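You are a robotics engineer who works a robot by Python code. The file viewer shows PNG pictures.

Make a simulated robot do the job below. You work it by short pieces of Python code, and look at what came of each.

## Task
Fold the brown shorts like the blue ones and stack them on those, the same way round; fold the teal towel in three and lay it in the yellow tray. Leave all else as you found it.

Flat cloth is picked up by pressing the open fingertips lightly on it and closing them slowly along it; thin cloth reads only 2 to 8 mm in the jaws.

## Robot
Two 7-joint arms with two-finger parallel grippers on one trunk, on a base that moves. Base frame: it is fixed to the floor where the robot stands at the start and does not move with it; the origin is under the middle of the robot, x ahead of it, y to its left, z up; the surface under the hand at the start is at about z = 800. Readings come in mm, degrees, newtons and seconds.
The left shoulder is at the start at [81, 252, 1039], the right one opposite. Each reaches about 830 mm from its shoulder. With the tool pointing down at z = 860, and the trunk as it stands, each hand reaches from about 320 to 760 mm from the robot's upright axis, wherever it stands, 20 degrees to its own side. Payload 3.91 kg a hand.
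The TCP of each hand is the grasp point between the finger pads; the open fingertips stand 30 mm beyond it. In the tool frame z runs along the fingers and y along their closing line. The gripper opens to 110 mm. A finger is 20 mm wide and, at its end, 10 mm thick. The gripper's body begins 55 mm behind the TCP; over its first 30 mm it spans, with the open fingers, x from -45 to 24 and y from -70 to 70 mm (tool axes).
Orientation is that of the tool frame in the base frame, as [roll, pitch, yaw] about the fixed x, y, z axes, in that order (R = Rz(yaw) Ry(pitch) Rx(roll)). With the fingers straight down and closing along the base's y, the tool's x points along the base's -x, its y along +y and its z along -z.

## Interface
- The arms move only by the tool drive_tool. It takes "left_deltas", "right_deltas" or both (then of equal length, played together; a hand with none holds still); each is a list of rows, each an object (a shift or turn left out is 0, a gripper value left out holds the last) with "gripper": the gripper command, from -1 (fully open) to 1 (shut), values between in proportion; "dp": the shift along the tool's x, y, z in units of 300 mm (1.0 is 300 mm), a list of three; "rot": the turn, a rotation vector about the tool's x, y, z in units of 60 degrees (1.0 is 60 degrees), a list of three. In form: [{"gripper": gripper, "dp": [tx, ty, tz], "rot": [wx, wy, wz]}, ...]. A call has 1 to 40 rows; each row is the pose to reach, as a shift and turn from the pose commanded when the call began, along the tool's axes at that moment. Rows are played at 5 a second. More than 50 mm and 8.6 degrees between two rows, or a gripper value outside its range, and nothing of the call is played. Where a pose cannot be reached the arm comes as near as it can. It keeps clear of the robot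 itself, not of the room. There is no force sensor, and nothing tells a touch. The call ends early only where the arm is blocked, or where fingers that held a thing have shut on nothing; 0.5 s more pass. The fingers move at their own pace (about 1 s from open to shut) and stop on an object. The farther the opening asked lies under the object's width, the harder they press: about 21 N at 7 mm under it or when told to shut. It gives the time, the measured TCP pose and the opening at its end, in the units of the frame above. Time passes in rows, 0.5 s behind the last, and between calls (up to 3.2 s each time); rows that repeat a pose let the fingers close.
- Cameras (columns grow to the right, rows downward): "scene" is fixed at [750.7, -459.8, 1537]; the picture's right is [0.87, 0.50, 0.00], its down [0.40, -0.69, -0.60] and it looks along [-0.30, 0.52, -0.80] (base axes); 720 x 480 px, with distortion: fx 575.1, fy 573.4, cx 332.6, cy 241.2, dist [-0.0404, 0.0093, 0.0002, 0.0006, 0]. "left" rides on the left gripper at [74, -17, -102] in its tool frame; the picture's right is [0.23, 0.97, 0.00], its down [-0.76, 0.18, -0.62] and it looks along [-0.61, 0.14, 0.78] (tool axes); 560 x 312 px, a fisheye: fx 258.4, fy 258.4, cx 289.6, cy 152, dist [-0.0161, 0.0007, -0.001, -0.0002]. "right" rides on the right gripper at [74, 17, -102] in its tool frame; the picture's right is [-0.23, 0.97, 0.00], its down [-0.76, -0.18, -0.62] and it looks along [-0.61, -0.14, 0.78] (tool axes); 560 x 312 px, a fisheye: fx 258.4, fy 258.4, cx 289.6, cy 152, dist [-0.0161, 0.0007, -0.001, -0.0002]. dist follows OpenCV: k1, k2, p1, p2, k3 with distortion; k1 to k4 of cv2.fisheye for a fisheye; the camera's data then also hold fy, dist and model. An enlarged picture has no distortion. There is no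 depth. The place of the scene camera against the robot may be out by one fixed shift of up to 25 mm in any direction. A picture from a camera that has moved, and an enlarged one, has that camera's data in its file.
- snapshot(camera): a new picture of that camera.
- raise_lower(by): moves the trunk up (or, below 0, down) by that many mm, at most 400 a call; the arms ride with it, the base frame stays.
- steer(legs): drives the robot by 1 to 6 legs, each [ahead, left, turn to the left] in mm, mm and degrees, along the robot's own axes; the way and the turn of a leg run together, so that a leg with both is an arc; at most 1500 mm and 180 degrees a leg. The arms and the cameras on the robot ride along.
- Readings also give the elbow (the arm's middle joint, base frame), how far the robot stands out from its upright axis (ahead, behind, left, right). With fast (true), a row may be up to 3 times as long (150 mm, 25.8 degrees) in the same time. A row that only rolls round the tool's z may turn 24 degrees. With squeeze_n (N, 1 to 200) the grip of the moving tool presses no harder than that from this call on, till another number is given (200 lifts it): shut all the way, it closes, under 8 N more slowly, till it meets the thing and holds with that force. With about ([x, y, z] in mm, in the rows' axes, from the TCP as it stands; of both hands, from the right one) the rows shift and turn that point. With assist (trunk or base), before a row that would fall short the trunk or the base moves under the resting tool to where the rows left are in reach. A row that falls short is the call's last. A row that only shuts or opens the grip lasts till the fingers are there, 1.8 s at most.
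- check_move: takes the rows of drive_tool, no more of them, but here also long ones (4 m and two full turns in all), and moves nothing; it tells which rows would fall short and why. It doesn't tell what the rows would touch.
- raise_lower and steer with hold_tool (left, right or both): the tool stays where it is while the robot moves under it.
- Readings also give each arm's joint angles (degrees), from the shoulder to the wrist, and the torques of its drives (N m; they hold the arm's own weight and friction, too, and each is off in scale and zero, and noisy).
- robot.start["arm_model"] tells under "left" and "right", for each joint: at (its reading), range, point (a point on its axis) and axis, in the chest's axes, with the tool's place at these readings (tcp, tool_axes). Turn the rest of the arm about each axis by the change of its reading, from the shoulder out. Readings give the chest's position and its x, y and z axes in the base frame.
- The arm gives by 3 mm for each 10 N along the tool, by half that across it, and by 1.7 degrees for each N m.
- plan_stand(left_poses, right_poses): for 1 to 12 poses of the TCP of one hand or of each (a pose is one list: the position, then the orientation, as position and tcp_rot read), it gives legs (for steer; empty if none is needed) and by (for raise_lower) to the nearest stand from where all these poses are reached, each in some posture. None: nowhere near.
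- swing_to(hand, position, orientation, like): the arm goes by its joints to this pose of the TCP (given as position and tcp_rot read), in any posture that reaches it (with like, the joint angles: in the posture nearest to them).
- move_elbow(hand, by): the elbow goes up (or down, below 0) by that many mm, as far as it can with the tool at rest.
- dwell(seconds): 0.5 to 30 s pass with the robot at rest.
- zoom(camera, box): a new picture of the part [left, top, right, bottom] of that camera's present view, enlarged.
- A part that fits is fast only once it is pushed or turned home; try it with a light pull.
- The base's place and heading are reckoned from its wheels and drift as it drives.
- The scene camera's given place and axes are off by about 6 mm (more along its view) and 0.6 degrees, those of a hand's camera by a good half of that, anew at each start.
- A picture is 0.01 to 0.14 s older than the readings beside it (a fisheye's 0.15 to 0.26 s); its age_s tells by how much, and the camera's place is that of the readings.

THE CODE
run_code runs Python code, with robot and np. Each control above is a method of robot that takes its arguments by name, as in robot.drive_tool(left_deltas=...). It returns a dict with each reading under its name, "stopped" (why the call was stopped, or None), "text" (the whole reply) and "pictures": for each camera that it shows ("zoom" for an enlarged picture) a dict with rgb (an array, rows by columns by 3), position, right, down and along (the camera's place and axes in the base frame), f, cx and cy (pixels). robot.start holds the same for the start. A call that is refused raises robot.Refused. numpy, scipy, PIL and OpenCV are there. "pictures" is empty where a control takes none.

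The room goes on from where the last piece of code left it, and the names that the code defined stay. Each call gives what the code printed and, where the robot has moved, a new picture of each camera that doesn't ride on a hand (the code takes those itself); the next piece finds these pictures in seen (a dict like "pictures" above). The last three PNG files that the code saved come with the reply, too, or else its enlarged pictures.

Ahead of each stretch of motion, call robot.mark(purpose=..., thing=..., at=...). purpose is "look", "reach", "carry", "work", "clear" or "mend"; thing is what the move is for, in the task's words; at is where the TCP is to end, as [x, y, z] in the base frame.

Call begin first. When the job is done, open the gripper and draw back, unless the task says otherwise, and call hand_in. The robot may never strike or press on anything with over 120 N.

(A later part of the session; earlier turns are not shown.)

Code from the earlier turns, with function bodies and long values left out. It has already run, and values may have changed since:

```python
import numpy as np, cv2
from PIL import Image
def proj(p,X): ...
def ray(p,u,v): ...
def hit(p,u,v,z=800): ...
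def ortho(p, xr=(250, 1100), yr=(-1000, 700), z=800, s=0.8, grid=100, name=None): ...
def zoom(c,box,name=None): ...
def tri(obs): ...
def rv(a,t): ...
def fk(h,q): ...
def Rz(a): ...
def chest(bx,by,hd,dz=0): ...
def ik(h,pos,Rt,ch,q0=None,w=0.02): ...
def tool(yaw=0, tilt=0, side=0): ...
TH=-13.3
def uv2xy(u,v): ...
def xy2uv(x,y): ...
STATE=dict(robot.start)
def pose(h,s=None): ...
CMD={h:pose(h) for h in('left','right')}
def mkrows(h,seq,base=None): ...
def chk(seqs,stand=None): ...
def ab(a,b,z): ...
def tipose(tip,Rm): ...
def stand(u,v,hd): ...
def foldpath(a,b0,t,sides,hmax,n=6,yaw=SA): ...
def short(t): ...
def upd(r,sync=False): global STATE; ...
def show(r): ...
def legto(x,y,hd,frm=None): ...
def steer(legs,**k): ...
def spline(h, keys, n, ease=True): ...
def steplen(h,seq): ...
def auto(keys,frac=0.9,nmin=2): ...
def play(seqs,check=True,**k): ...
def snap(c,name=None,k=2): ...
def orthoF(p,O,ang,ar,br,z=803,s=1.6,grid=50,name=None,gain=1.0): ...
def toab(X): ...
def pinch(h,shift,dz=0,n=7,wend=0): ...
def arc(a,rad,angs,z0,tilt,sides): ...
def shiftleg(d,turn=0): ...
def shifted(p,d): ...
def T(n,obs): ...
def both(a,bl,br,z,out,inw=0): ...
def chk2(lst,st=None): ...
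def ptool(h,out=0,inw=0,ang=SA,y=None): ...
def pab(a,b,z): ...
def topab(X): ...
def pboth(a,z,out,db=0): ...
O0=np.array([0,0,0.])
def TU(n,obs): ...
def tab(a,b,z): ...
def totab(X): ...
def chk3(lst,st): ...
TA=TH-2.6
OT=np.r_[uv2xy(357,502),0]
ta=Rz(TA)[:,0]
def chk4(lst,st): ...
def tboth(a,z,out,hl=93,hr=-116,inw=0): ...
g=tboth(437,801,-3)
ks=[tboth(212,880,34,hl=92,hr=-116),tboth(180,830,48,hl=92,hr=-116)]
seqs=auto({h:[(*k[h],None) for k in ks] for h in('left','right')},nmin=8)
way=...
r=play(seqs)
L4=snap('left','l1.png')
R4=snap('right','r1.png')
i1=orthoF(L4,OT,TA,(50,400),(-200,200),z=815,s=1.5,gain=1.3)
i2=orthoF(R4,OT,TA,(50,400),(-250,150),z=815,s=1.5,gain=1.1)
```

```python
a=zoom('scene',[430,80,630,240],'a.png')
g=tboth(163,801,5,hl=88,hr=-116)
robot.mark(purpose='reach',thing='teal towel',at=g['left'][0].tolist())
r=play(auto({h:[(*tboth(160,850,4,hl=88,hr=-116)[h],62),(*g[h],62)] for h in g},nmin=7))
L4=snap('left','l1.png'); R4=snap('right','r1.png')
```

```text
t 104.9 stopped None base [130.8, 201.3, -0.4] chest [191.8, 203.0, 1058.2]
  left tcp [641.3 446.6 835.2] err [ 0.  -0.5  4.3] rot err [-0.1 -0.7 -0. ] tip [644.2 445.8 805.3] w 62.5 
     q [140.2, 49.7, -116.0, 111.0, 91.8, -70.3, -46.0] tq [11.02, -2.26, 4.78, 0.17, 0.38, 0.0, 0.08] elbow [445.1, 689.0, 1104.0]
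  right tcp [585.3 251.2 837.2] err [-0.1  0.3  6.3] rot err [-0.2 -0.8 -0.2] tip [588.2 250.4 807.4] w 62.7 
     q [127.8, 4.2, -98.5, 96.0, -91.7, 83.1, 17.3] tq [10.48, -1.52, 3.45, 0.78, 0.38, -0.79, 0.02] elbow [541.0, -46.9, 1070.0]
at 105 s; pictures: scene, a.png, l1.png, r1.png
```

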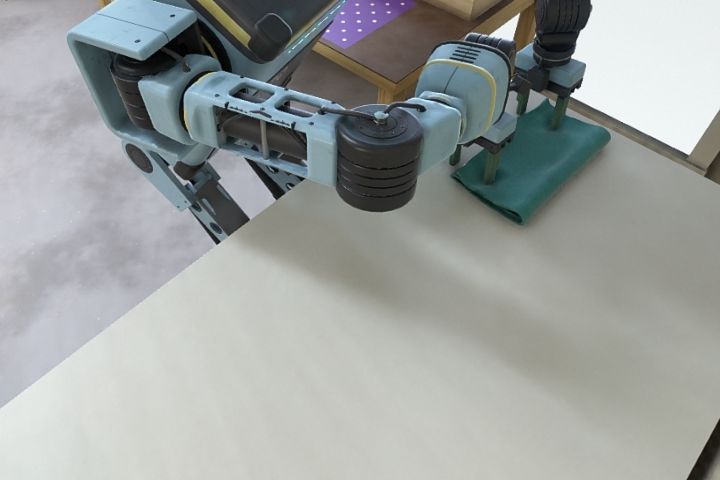

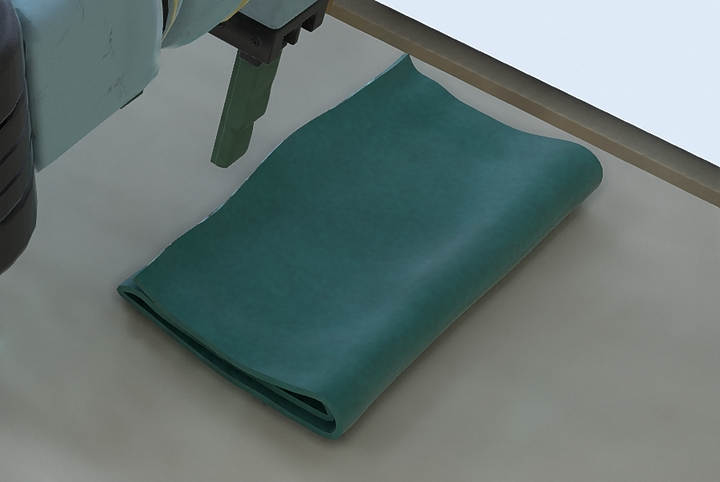

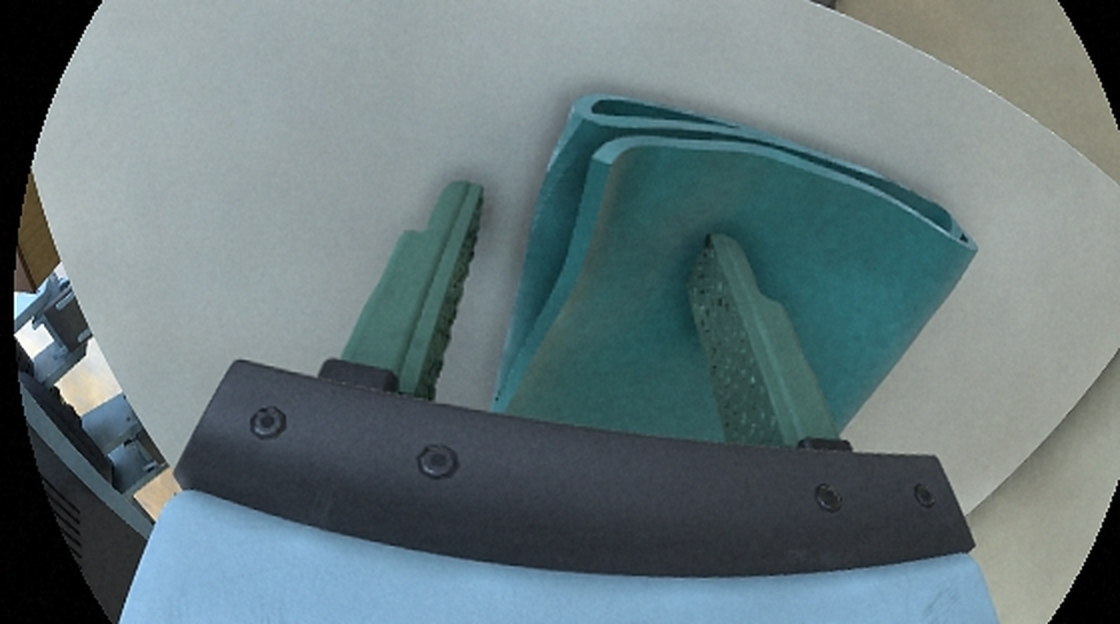

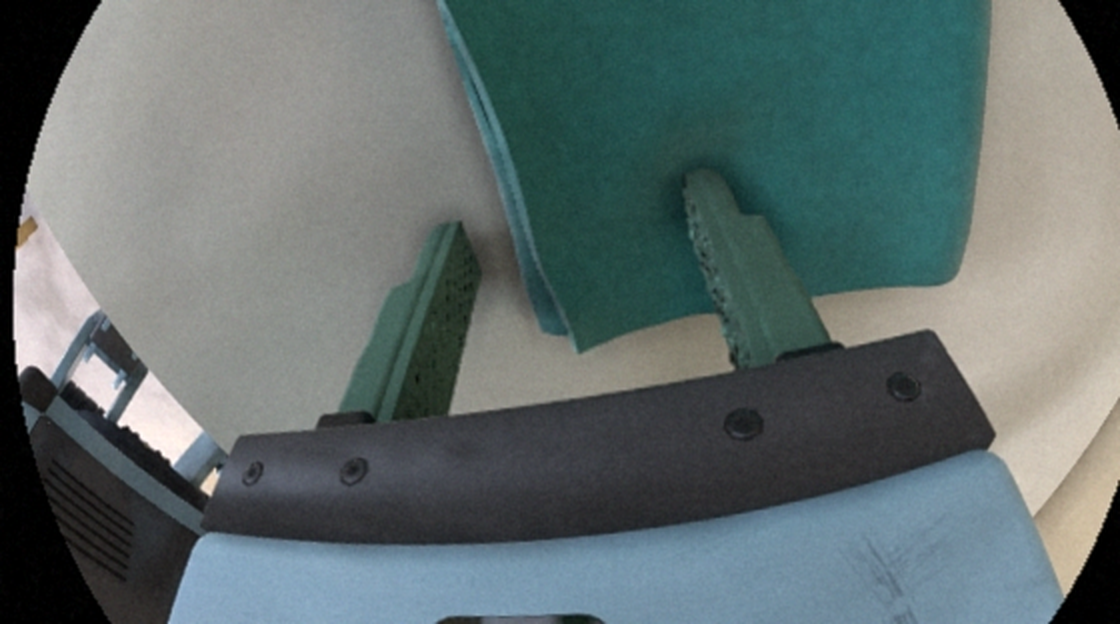

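```python
robot.mark(purpose='reach',thing='teal towel',at=(CMD['left'][0]+22*ta).tolist())
r=play({'left':pinch('left',23*ta,dz=0,n=9),'right':pinch('right',23*ta,dz=1.5,n=9)})
L4=snap('left','l1.png'); R4=snap('right','r1.png')
a=zoom('scene',[430,80,630,240],'a.png')
```

```text
t 107.1 stopped None base [130.8, 201.4, -0.4] chest [191.2, 203.1, 1058.1]
  left tcp [661.  440.3 837.8] err [-2.4 -0.5  6.9] rot err [ 0.  -0.3 -0. ] tip [663.7 439.6 807.9] w 8.7 
     q [139.0, 46.8, -114.7, 105.9, 93.6, -70.9, -48.4] tq [11.44, -2.57, 4.57, -1.65, -0.49, 0.38, 0.06] elbow [458.2, 676.1, 1103.1]
  right tcp [604.8 245.8 840.1] err [-2.7  1.2  7.7] rot err [ 0.3 -0.4  0.1] tip [607.5 245.2 810.2] w 15.1 
     q [127.6, 5.1, -98.1, 92.8, -91.1, 82.9, 12.9] tq [10.69, 1.76, 2.19, -1.07, -0.68, 0.06, -0.01] elbow [541.1, -51.8, 1068.0]
at 107 s; pictures: scene, l1.png, r1.png, a.png
```

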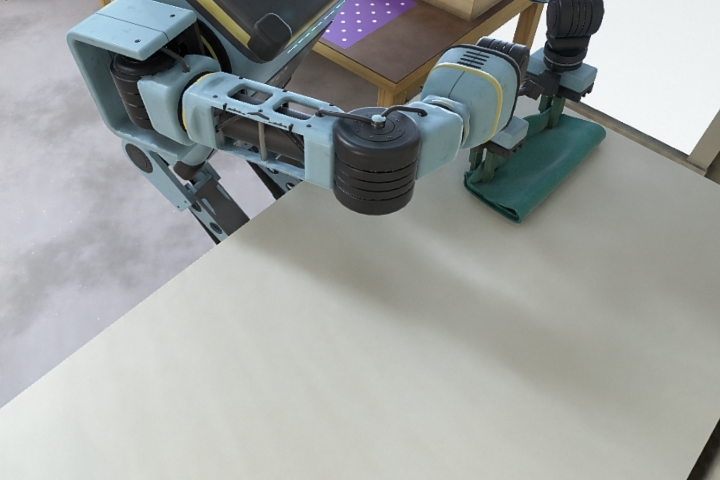

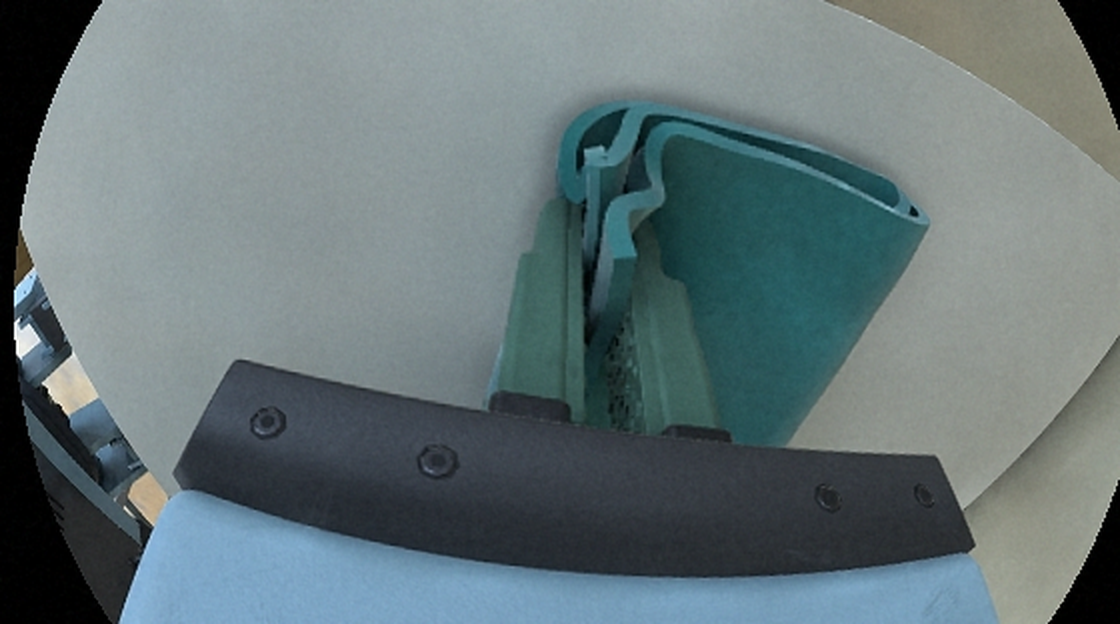

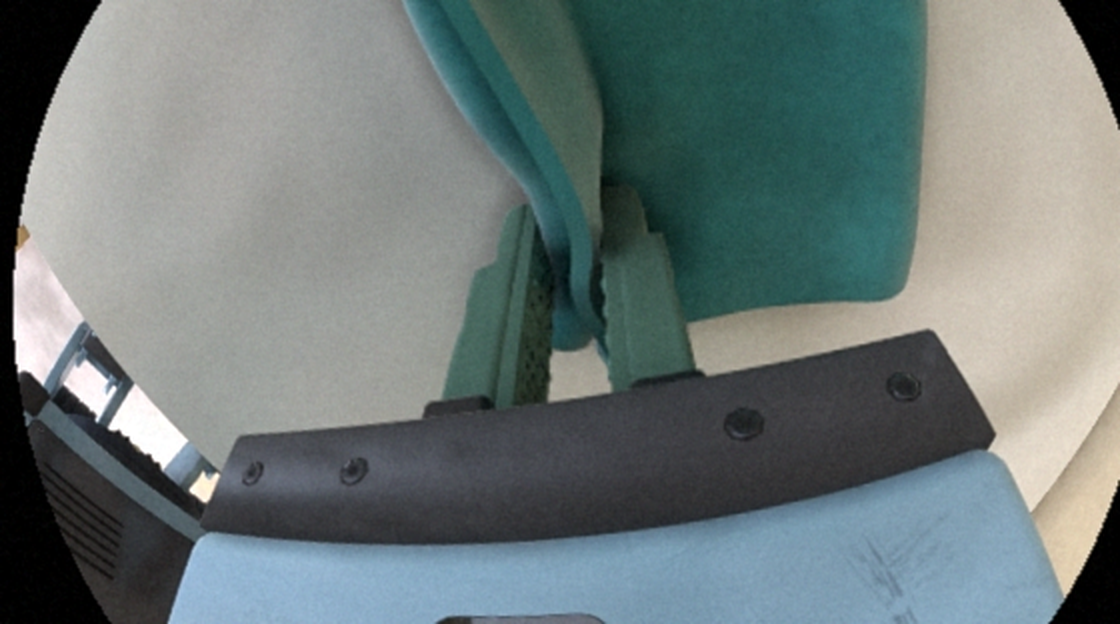

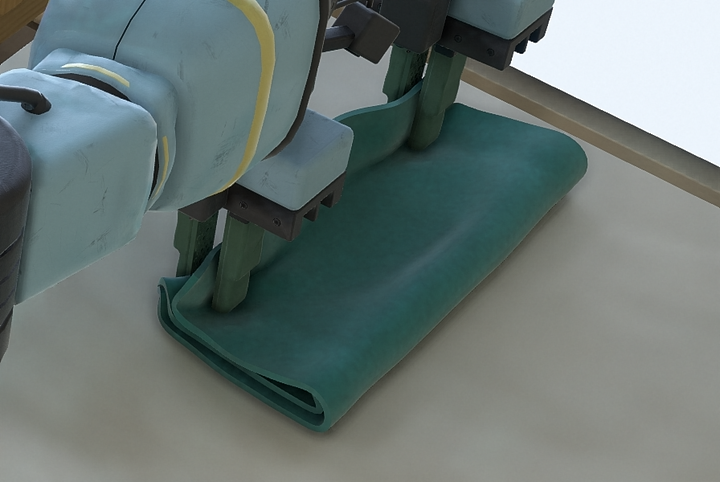

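```python
bx,by,bh=STATE['robot x, y, heading']
def rboth(x,y,z,out,ang,hw=102):
    c=np.array([bx,by,0])+Rz(bh)@np.array([x,y,0])
    return {h:tipose(c+Rz(ang)@np.array([0,s*hw,0])+[0,0,z],ptool(h,out,0,ang)) for h,s in(('left',1),('right',-1))}
ks=[tboth(196,865,5,hl=88,hr=-116),tboth(212,945,5,hl=84,hr=-120),rboth(480,10,1005,5,bh)]
print(chk2(ks))
robot.mark(purpose='carry',thing='teal towel',at=ks[-1]['left'][0].tolist())
r=play(auto({h:[(*k[h],None) for k in ks] for h in('left','right')},nmin=13))
L4=snap('left','l1.png'); R4=snap('right','r1.png')
```

```text
every row is in reach
t 110.8 stopped None base [130.8, 201.3, -0.4] chest [193.9, 203.6, 1058.1]
  left tcp [ 609.2  310.1 1034.9] err [0.2 0.  0. ] rot err [ 0.  -0.  -0.1] tip [ 611.8  310.1 1005. ] w 7.5 
     q [152.9, 30.5, -96.1, 103.7, 112.2, -91.5, -17.4] tq [16.1, 0.2, 7.36, -2.82, -0.14, -0.19, 0.14] elbow [479.1, 595.0, 1193.9]
  right tcp [ 608.1  105.1 1034.3] err [ 0.6 -1.  -0.6] rot err [-0.1  0.  -0.2] tip [ 610.7  105.  1004.4] w 13.3 
     q [142.3, 27.5, -82.9, 102.0, -74.7, 100.6, -13.4] tq [15.33, 0.05, 7.77, -1.4, -0.13, 0.12, -0.03] elbow [496.9, -178.9, 1151.9]
at 111 s; pictures: scene, l1.png, r1.png
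```

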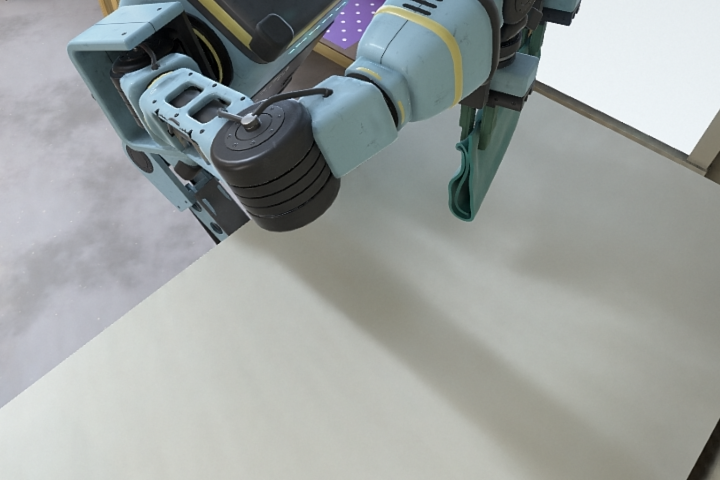

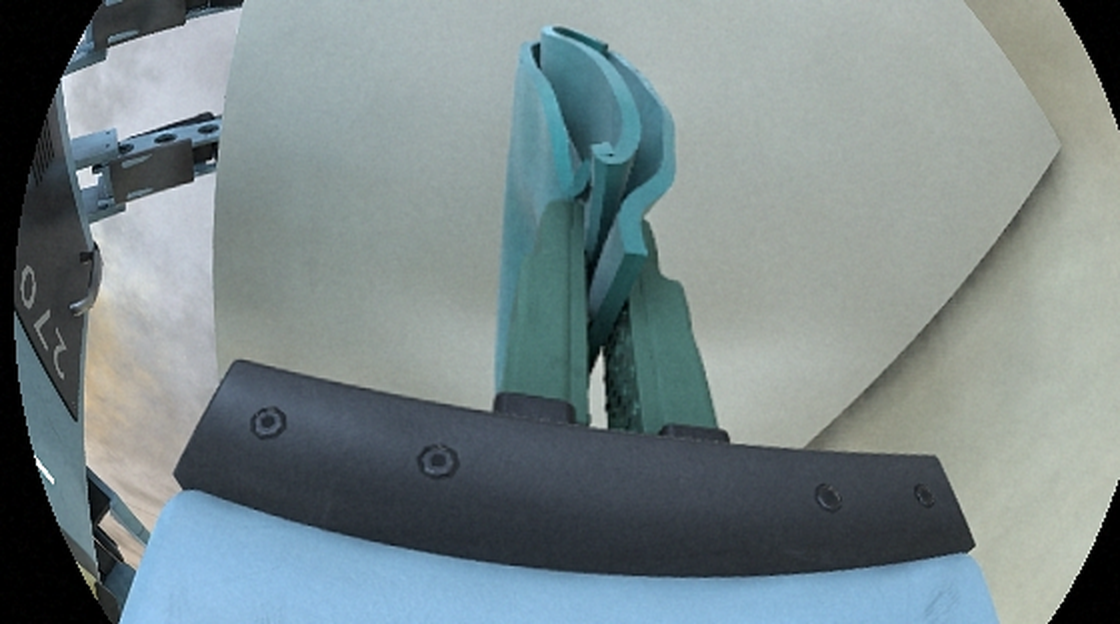

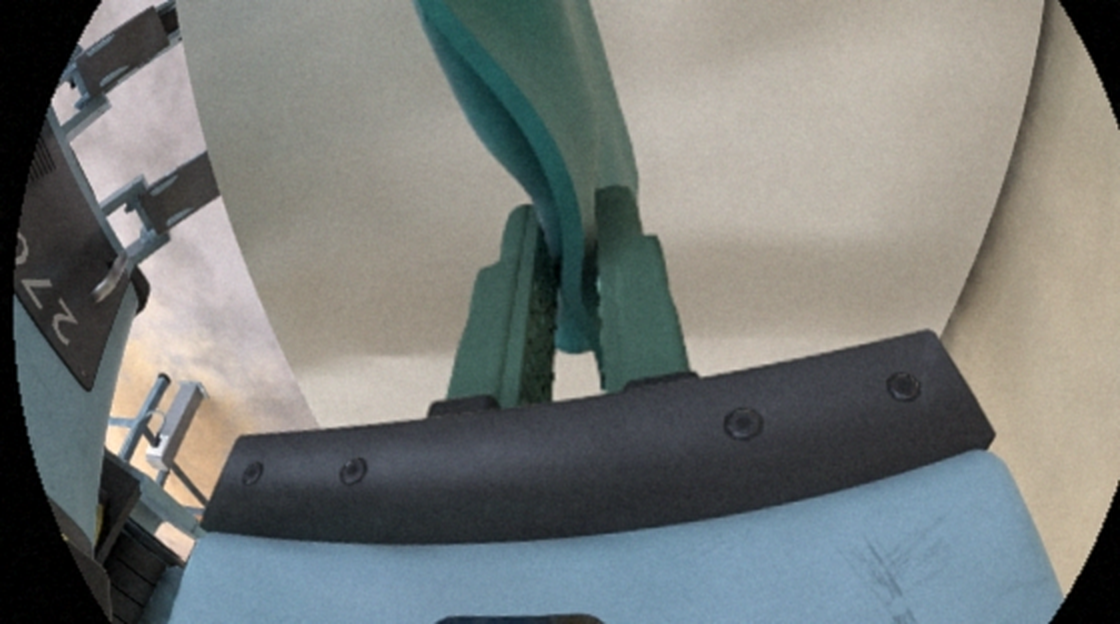

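```python
robot.mark(purpose='carry',thing='teal towel',at=[*uv2xy(560,-550).tolist(),1035])
r=steer([legto(*stand(85,-660,2))])
print(xy2uv(*STATE['robot x, y, heading'][:2]))
for h in CMD: print(h,xy2uv(*(CMD[h][0]+30*CMD[h][1][:,2])[:2]).round(0))
L4=snap('left','l1.png'); R4=snap('right','r1.png')
i1=orthoF(L4,O0,TH,(280,800),(-900,-400),z=854,s=1.4,gain=1.2); i2=orthoF(R4,O0,TH,(280,800),(-950,-450),z=854,s=1.4,gain=1.1)
Image.fromarray(np.hstack([i1,i2])).save('c.png')
```

```text
t 119.6 stopped None base [-73.0, -643.0, -11.7] chest [-14.2, -654.5, 1058.3]
  left tcp [ 414.1 -630.1 1035. ] err [0. 0. 0.] rot err [0. 0. 0.] tip [ 416.6 -630.7 1005.1] w 7.5 
     q [152.9, 30.6, -96.0, 103.7, 112.2, -91.5, -17.5] tq [16.28, 0.0, 7.32, -2.54, -0.19, -0.25, 0.0] elbow [341.1, -325.0, 1194.1]
  right tcp [ 373.3 -831.6 1034.4] err [0. 0. 0.] rot err [0. 0. 0.] tip [ 375.8 -832.2 1004.5] w 13.0 
     q [142.2, 27.5, -82.9, 102.0, -74.7, 100.6, -13.5] tq [15.89, -0.54, 7.69, -1.25, -0.14, 0.15, 0.05] elbow [208.8, -1089.0, 1152.0]
[  76.8799233  -642.54764601]
left [ 551. -518.]
right [ 557. -723.]
at 120 s; pictures: scene, l1.png, r1.png, c.png
```

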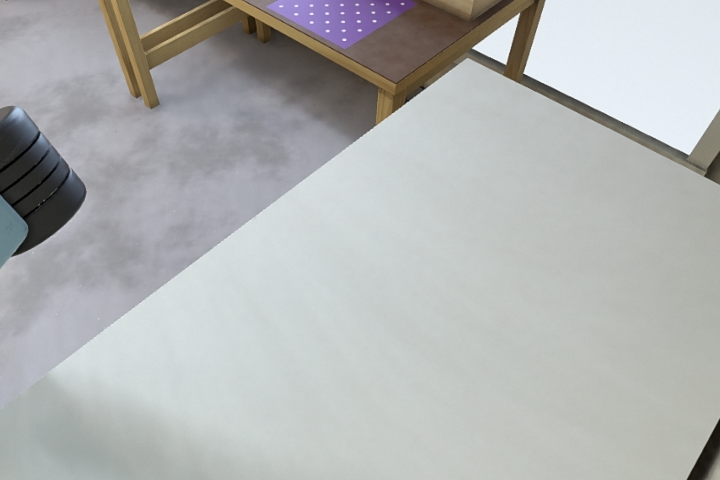

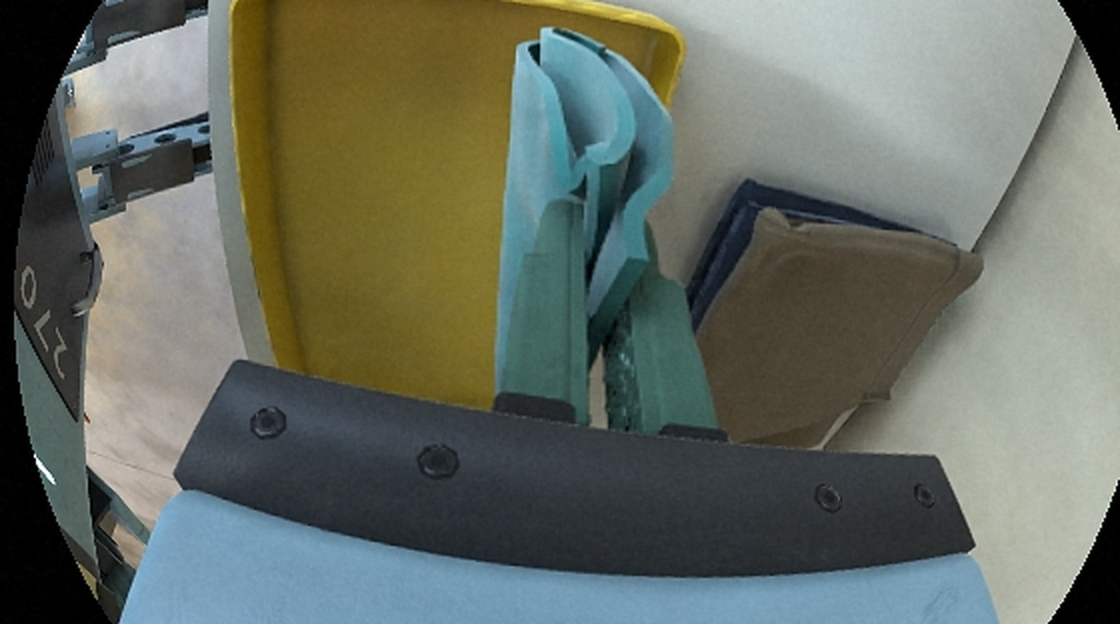

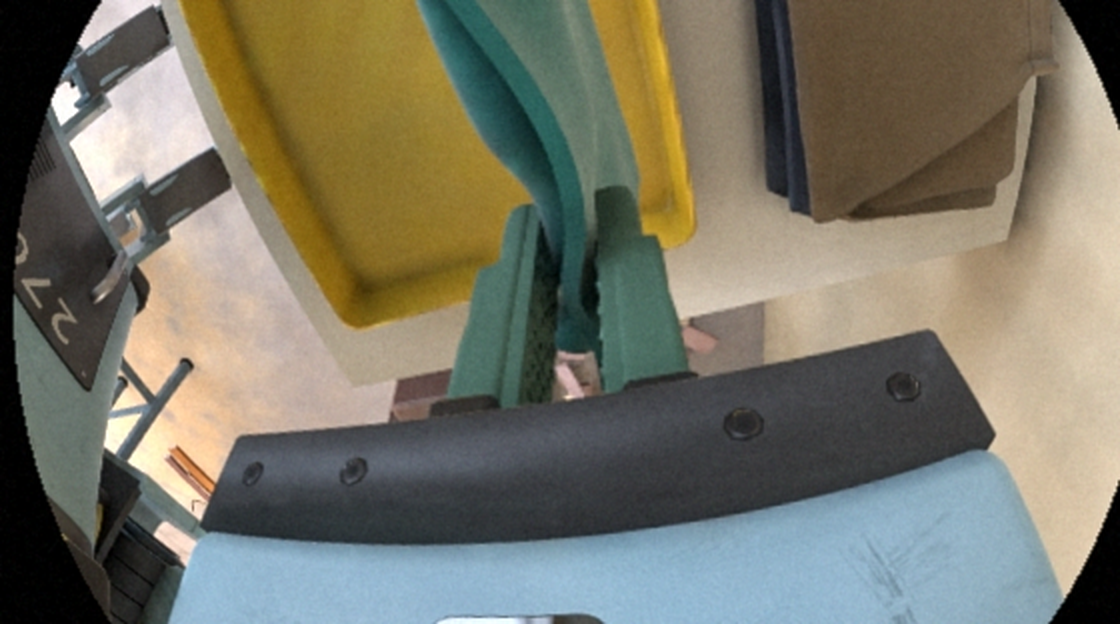

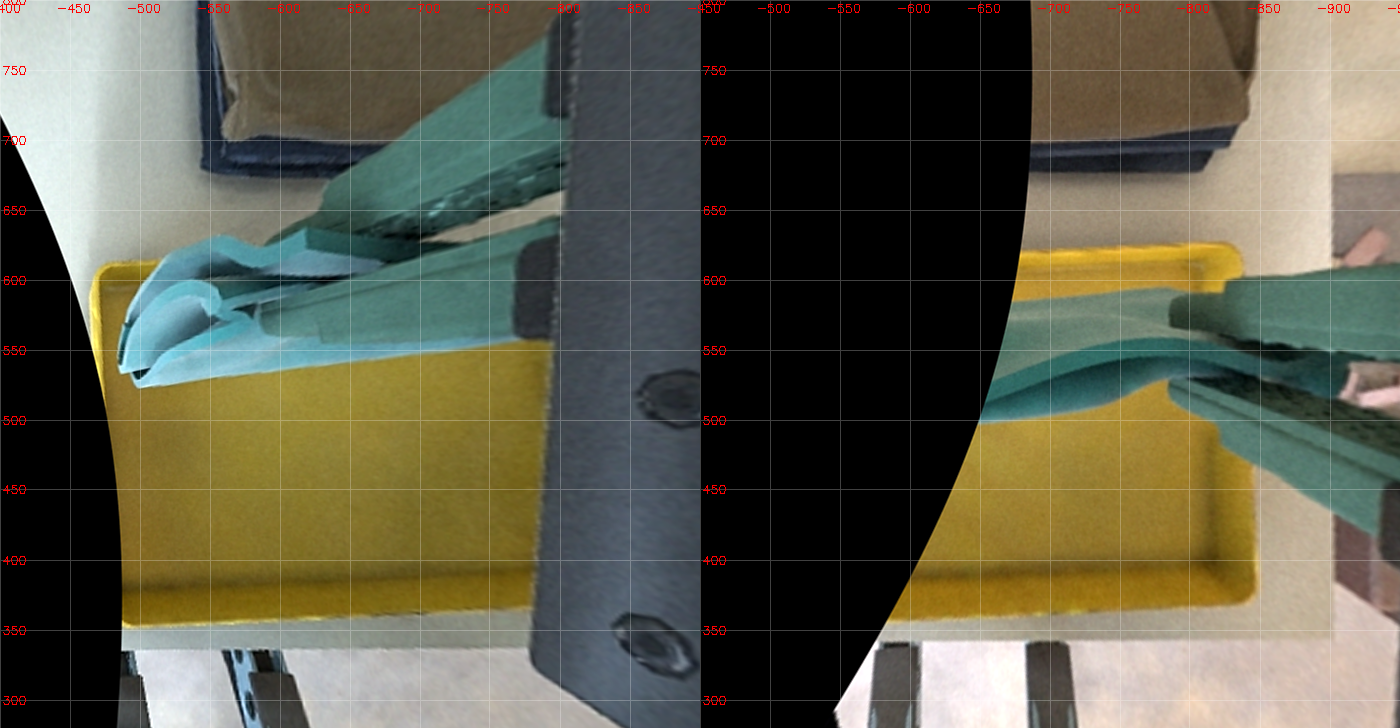

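```python
YA=TH+2.4; OY=np.r_[uv2xy(490,-656),0]
def yab(a,b,z): return OY+Rz(YA)@np.array([a,b,0])+[0,0,z]
def yboth(a,z,out,hw=102.5): return {h:tipose(yab(a,s*hw,z),ptool(h,out,0,YA)) for h,s in(('left',1),('right',-1))}
ks=[yboth(92,965,8),yboth(92,932,12),yboth(66,913,16),yboth(18,872,21),yboth(-30,829,25)]
print(chk2(ks+[yboth(-70,835,8)]))
robot.mark(purpose='carry',thing='teal towel',at=ks[-1]['left'][0].tolist())
r=play(auto({h:[(*k[h],None) for k in ks] for h in('left','right')},nmin=17))
L4=snap('left','l1.png'); R4=snap('right','r1.png')
i1=orthoF(L4,OY,YA,(-180,180),(-230,230),z=820,s=1.5,gain=1.2); i2=orthoF(R4,OY,YA,(-180,180),(-230,230),z=820,s=1.5,gain=1.1)
Image.fromarray(np.hstack([i1,i2])).save('c.png')
```

```text
right hand would fall short: row 5 (row 5: joint 4 at its end (1 is at the shoulder); short by 10.0 mm and 1.0 degrees; another posture of the arm reaches the last pose; with assist the robot looks for a place from which the rows are in reach)
NOT PLAYED: right hand would fall short: row 17 (row 17: joint 4 at its end (1 is at the shoulder); short by 10.0 mm and 1.0 degrees; the last pose is in reach with the trunk moved by 50.0 mm; with assist the robot looks for a place from which the rows are in reach)
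at 120 s; pictures: scene, l1.png, r1.png, c.png
```

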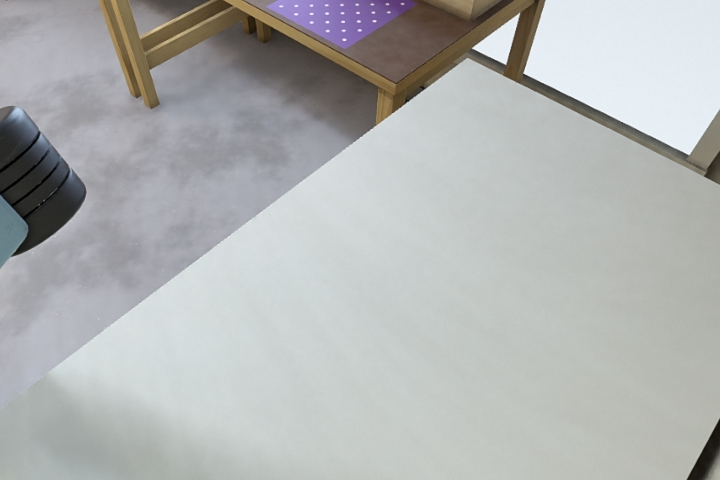

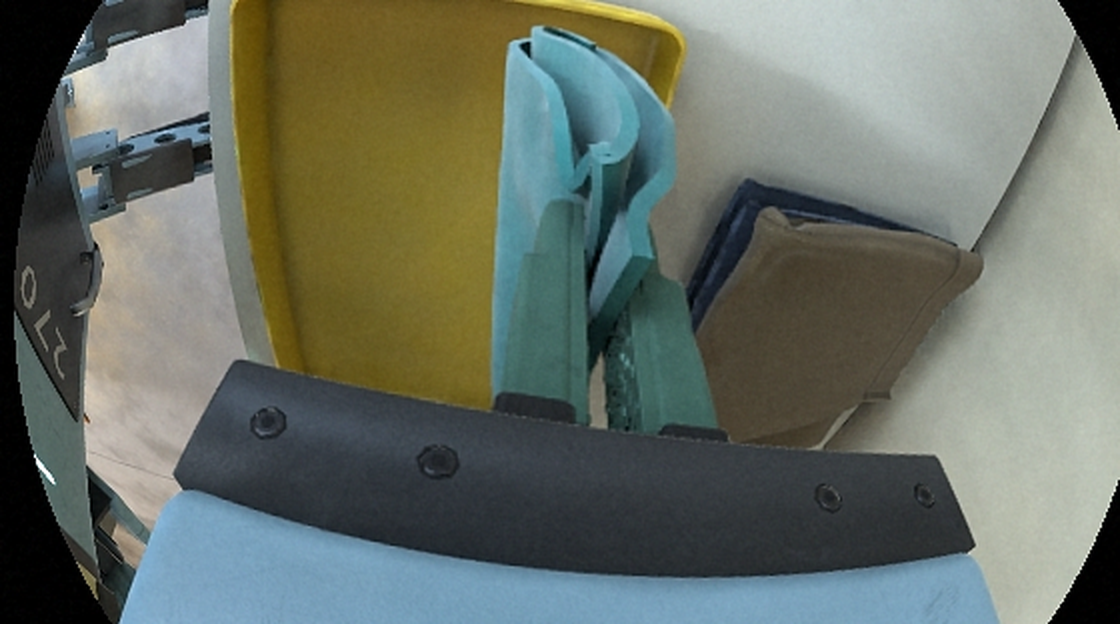

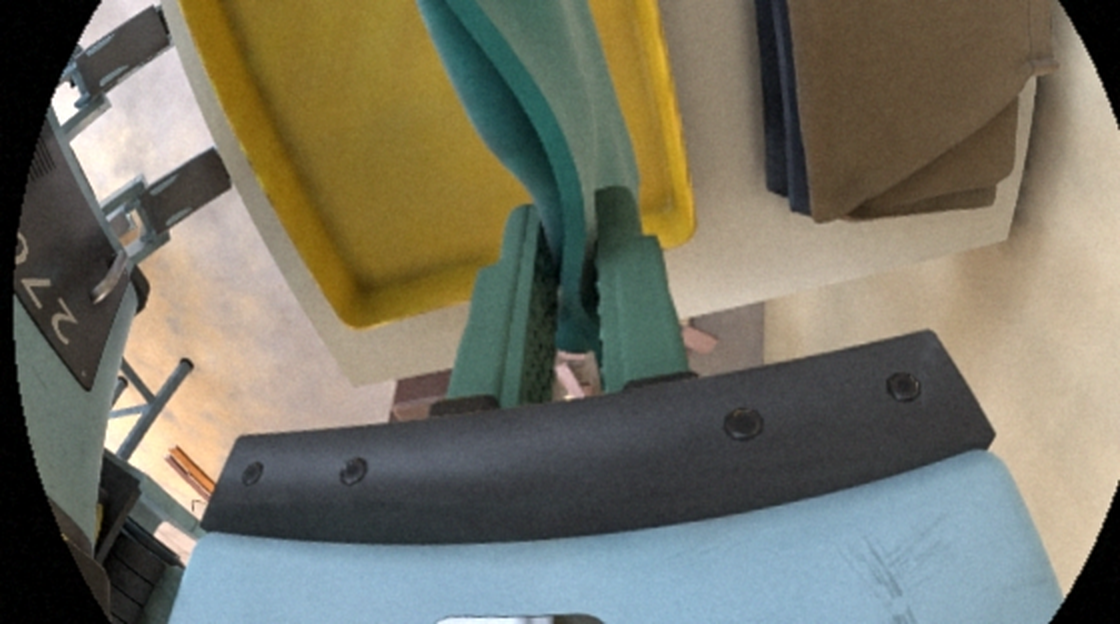

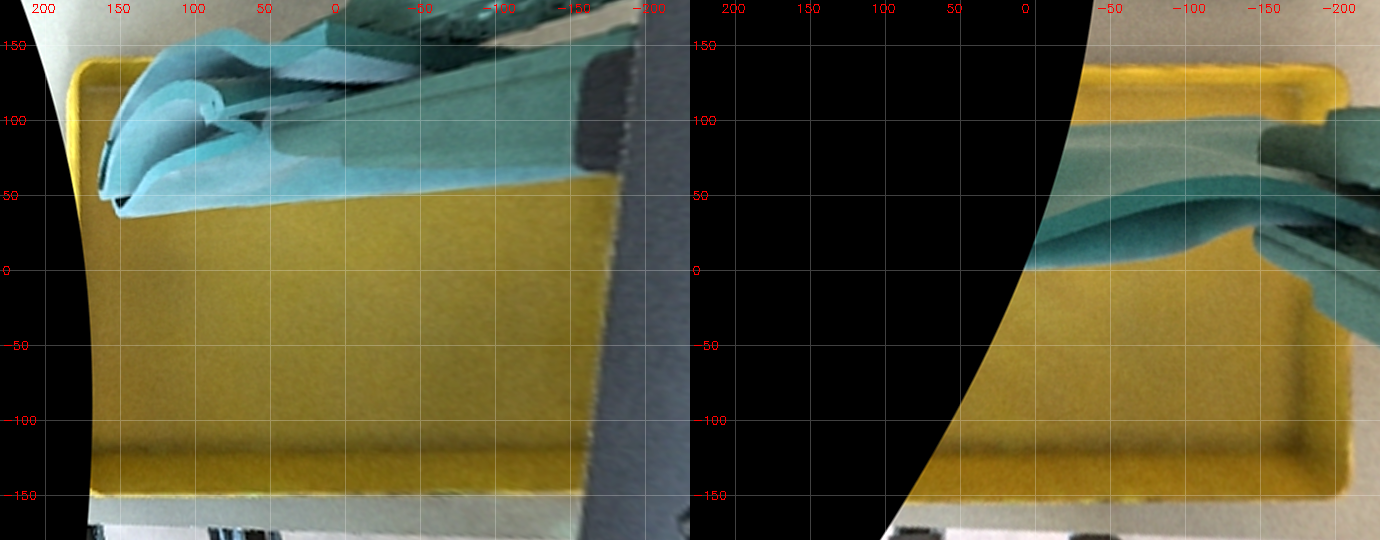

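```python
ks=[yboth(94,965,8),yboth(94,932,11),yboth(68,913,14),yboth(20,872,17),yboth(-27,830,19)]
print(chk2(ks+[yboth(-50,832,13),yboth(-70,836,7)]))
r=play(auto({h:[(*k[h],None) for k in ks] for h in('left','right')},nmin=17))
L4=snap('left','l1.png'); R4=snap('right','r1.png')
i1=orthoF(L4,OY,YA,(-180,180),(-230,230),z=820,s=1.5,gain=1.2); i2=orthoF(R4,OY,YA,(-180,180),(-230,230),z=820,s=1.5,gain=1.1)
Image.fromarray(np.hstack([i1,i2])).save('c.png')
```

```text
every row is in reach
t 123.7 stopped None base [-73.1, -643.1, -11.7] chest [-13.9, -654.6, 1057.9]
  left tcp [ 308.9 -643.9  857.9] err [-0.3 -0.4 -0.5] rot err [0.1 0.1 0.1] tip [ 318.5 -645.7  829.5] w 7.3 
     q [143.1, 23.2, -109.6, 136.3, 76.7, -76.5, 25.5] tq [13.84, 0.89, 6.32, -0.9, -0.11, -0.46, -0.04] elbow [370.9, -369.9, 1145.0]
  right tcp [ 270.3 -844.9  858.3] err [-0.2 -0.1 -0.1] rot err [ 0.   0.2 -0. ] tip [ 279.8 -846.7  829.9] w 13.0 
     q [127.8, 38.0, -96.6, 141.4, -109.0, 89.0, 13.3] tq [12.98, -0.69, 6.58, 0.67, -0.15, 0.26, -0.02] elbow [188.1, -1140.0, 1065.9]
at 124 s; pictures: scene, l1.png, r1.png, c.png
```

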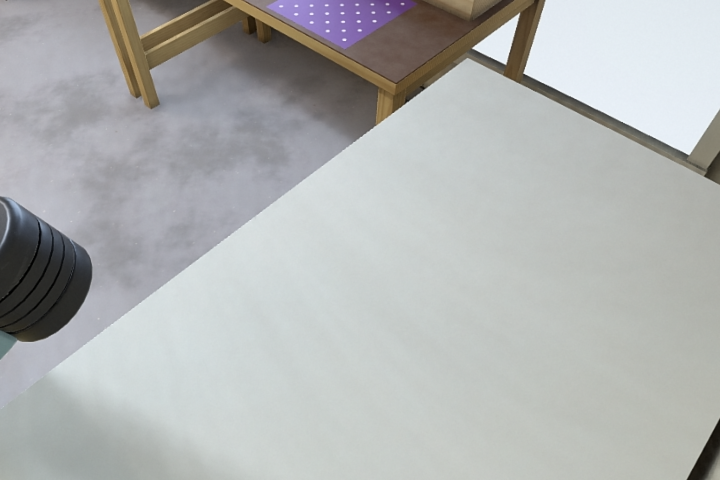

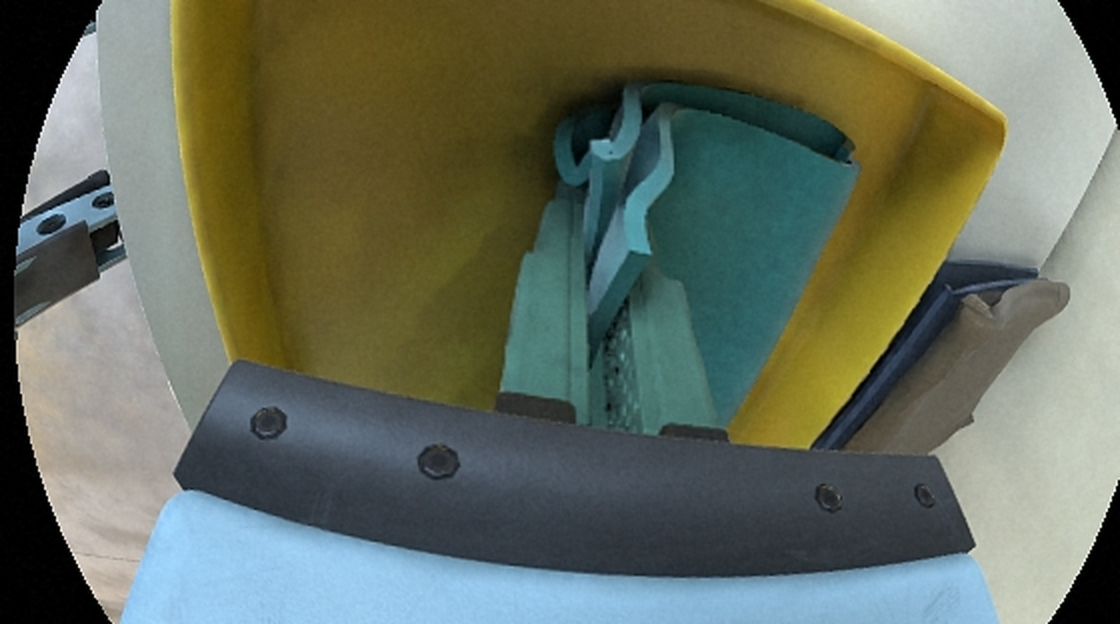

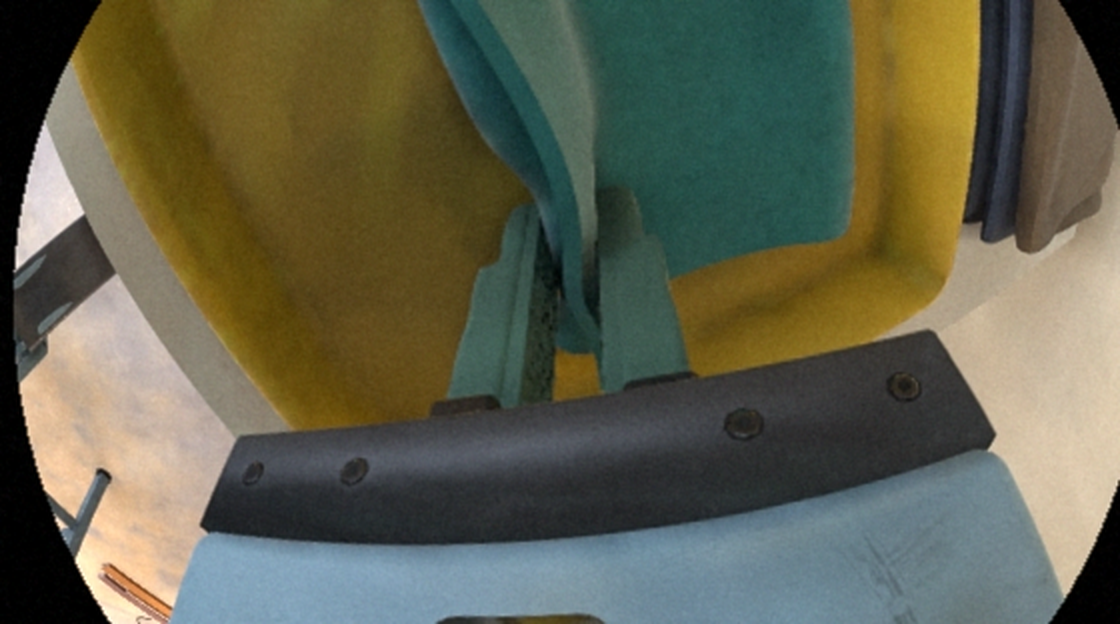

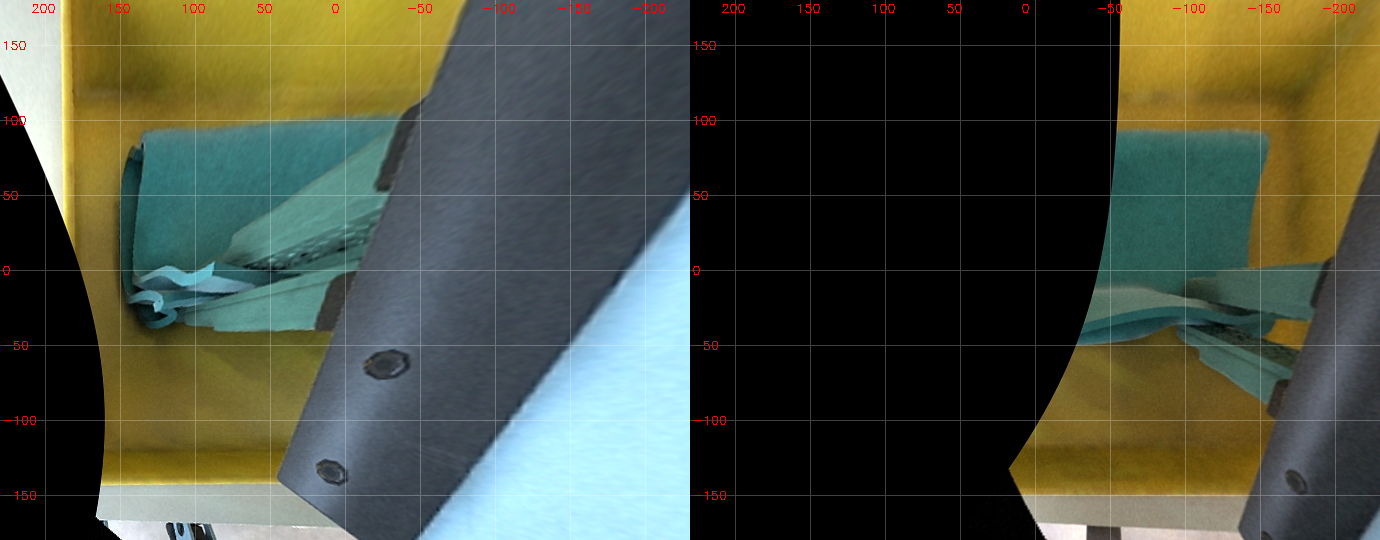

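```python
way=[(-27,831,19,26),(-28,832,18,32),(-38,832,15,32),(-51,832,11,32),(-64,833,7,32),(-73,838,4,32),(-75,856,2,32),(-68,888,0,36),(-52,925,0,55),(-35,962,0,78),(-22,992,0,98),(-15,1008,0,110),(-14,1012,0,110)]
seqs={h:[(*yboth(a_,z_,o_)[h],w_) for a_,z_,o_,w_ in way] for h in('left','right')}
print([steplen(h,s) for h,s in seqs.items()])
robot.mark(purpose='clear',thing='teal towel',at=seqs['left'][-1][0].tolist())
r=play(seqs)
L4=snap('left','l1.png'); R4=snap('right','r1.png')
i1=orthoF(L4,OY,YA,(-180,180),(-230,230),z=818,s=1.5,gain=1.2); i2=orthoF(R4,OY,YA,(-180,180),(-230,230),z=818,s=1.5,gain=1.1)
Image.fromarray(np.hstack([i1,i2])).save('c.png')
```

```text
[np.float64(0.8143709228600936), np.float64(0.8143709228600933)]
t 127.1 stopped None base [-73.1, -643.1, -11.7] chest [-14.1, -654.7, 1058.2]
  left tcp [ 331.8 -647.7 1042.1] err [0.2 0.1 0.1] rot err [-0.2  0.1 -0.2] tip [ 331.7 -647.8 1012.1] w 110.0 
     q [153.8, 27.8, -90.8, 111.8, 120.4, -92.3, -4.8] tq [15.26, 0.03, 7.36, -2.94, 0.01, -0.08, 0.14] elbow [339.8, -340.0, 1203.8]
  right tcp [ 292.8 -849.4 1042.2] err [-0.  -0.3  0.2] rot err [0.2 0.2 0.3] tip [ 292.7 -849.3 1012.2] w 110.0 
     q [142.6, 35.3, -78.0, 115.4, -64.9, 103.2, -6.4] tq [13.72, -1.32, 6.92, -1.47, -0.05, -0.11, 0.07] elbow [179.8, -1125.0, 1149.1]
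at 127 s; pictures: scene, l1.png, r1.png, c.png
```

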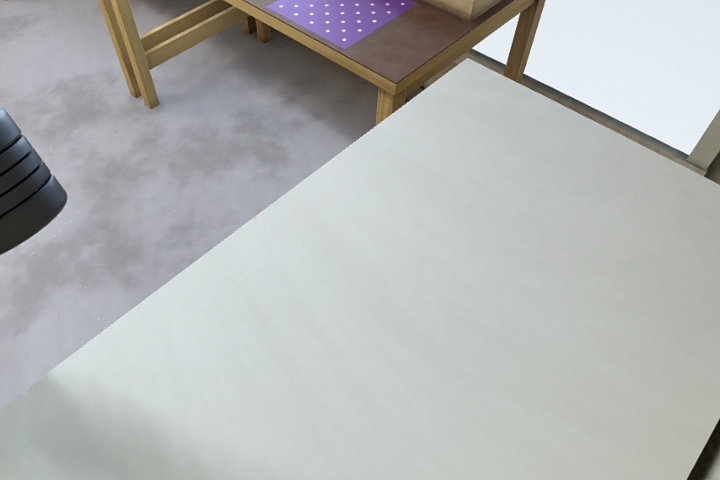

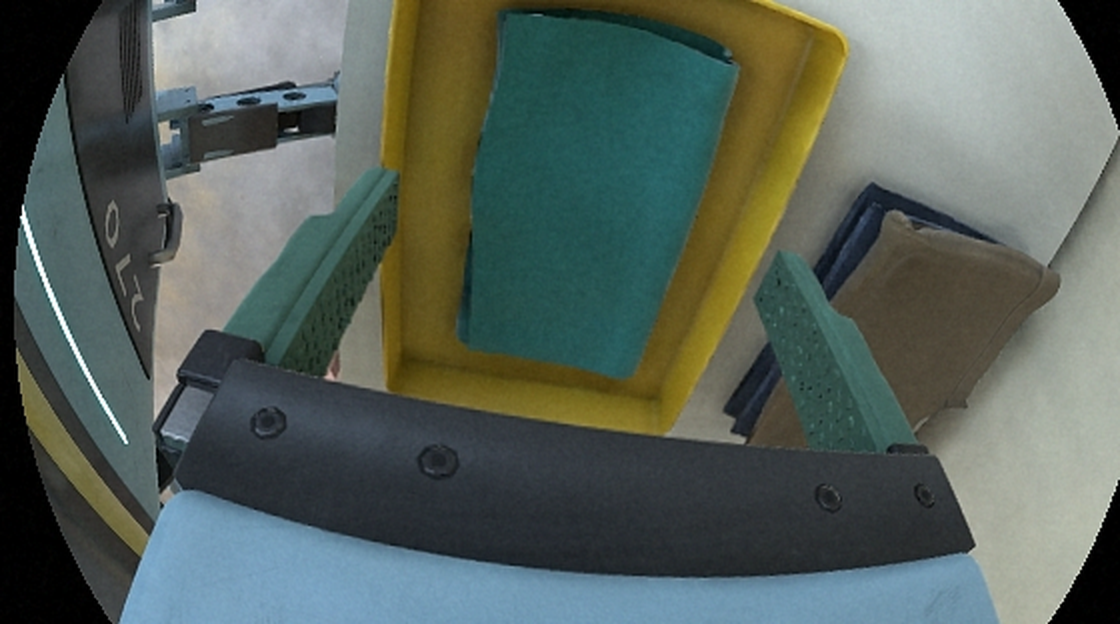

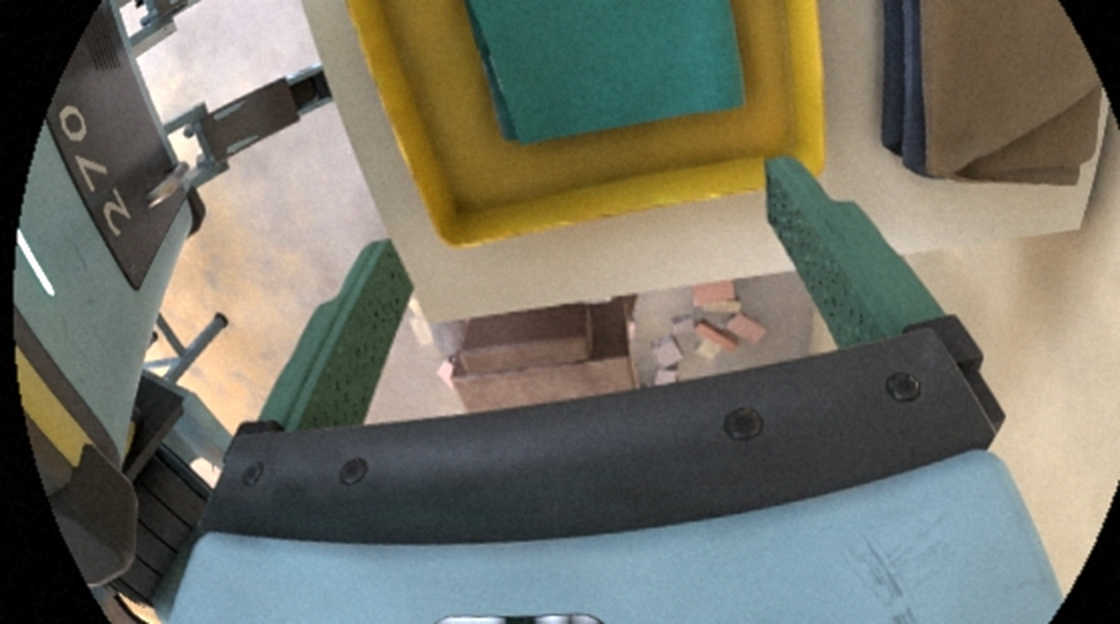

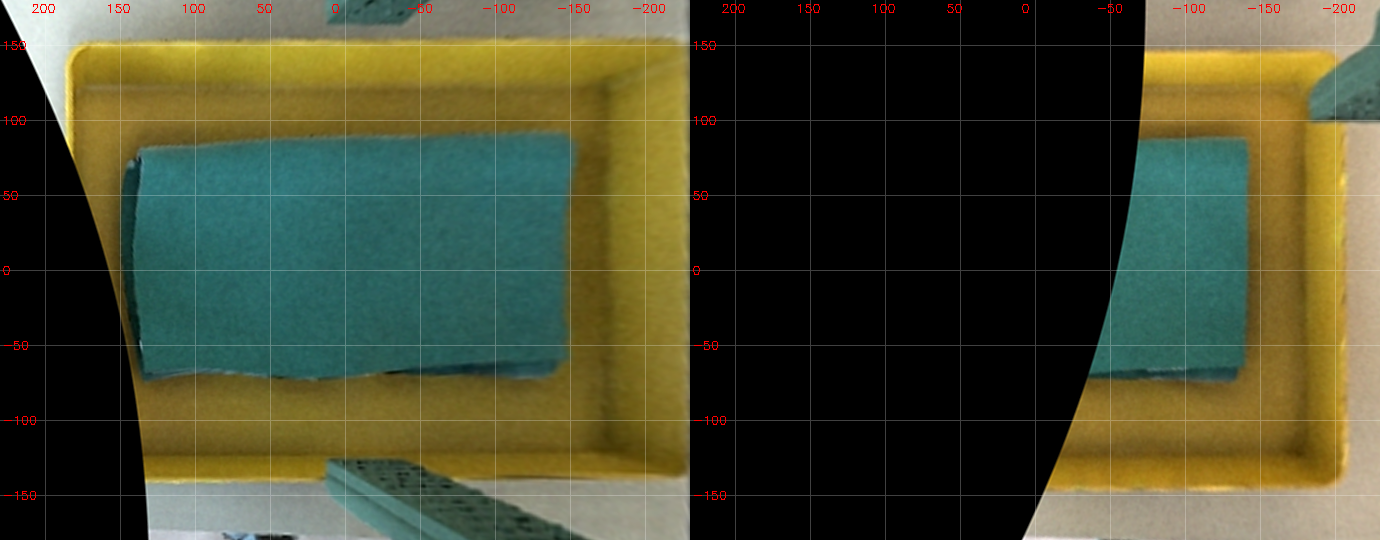

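```python
a=zoom('left',[230,0,390,110],'a.png')
b=zoom('left',[410,80,545,220],'b.png')
c=zoom('right',[430,0,555,110],'c.png')
```

```text
at 127 s; pictures: a.png, b.png, c.png
```

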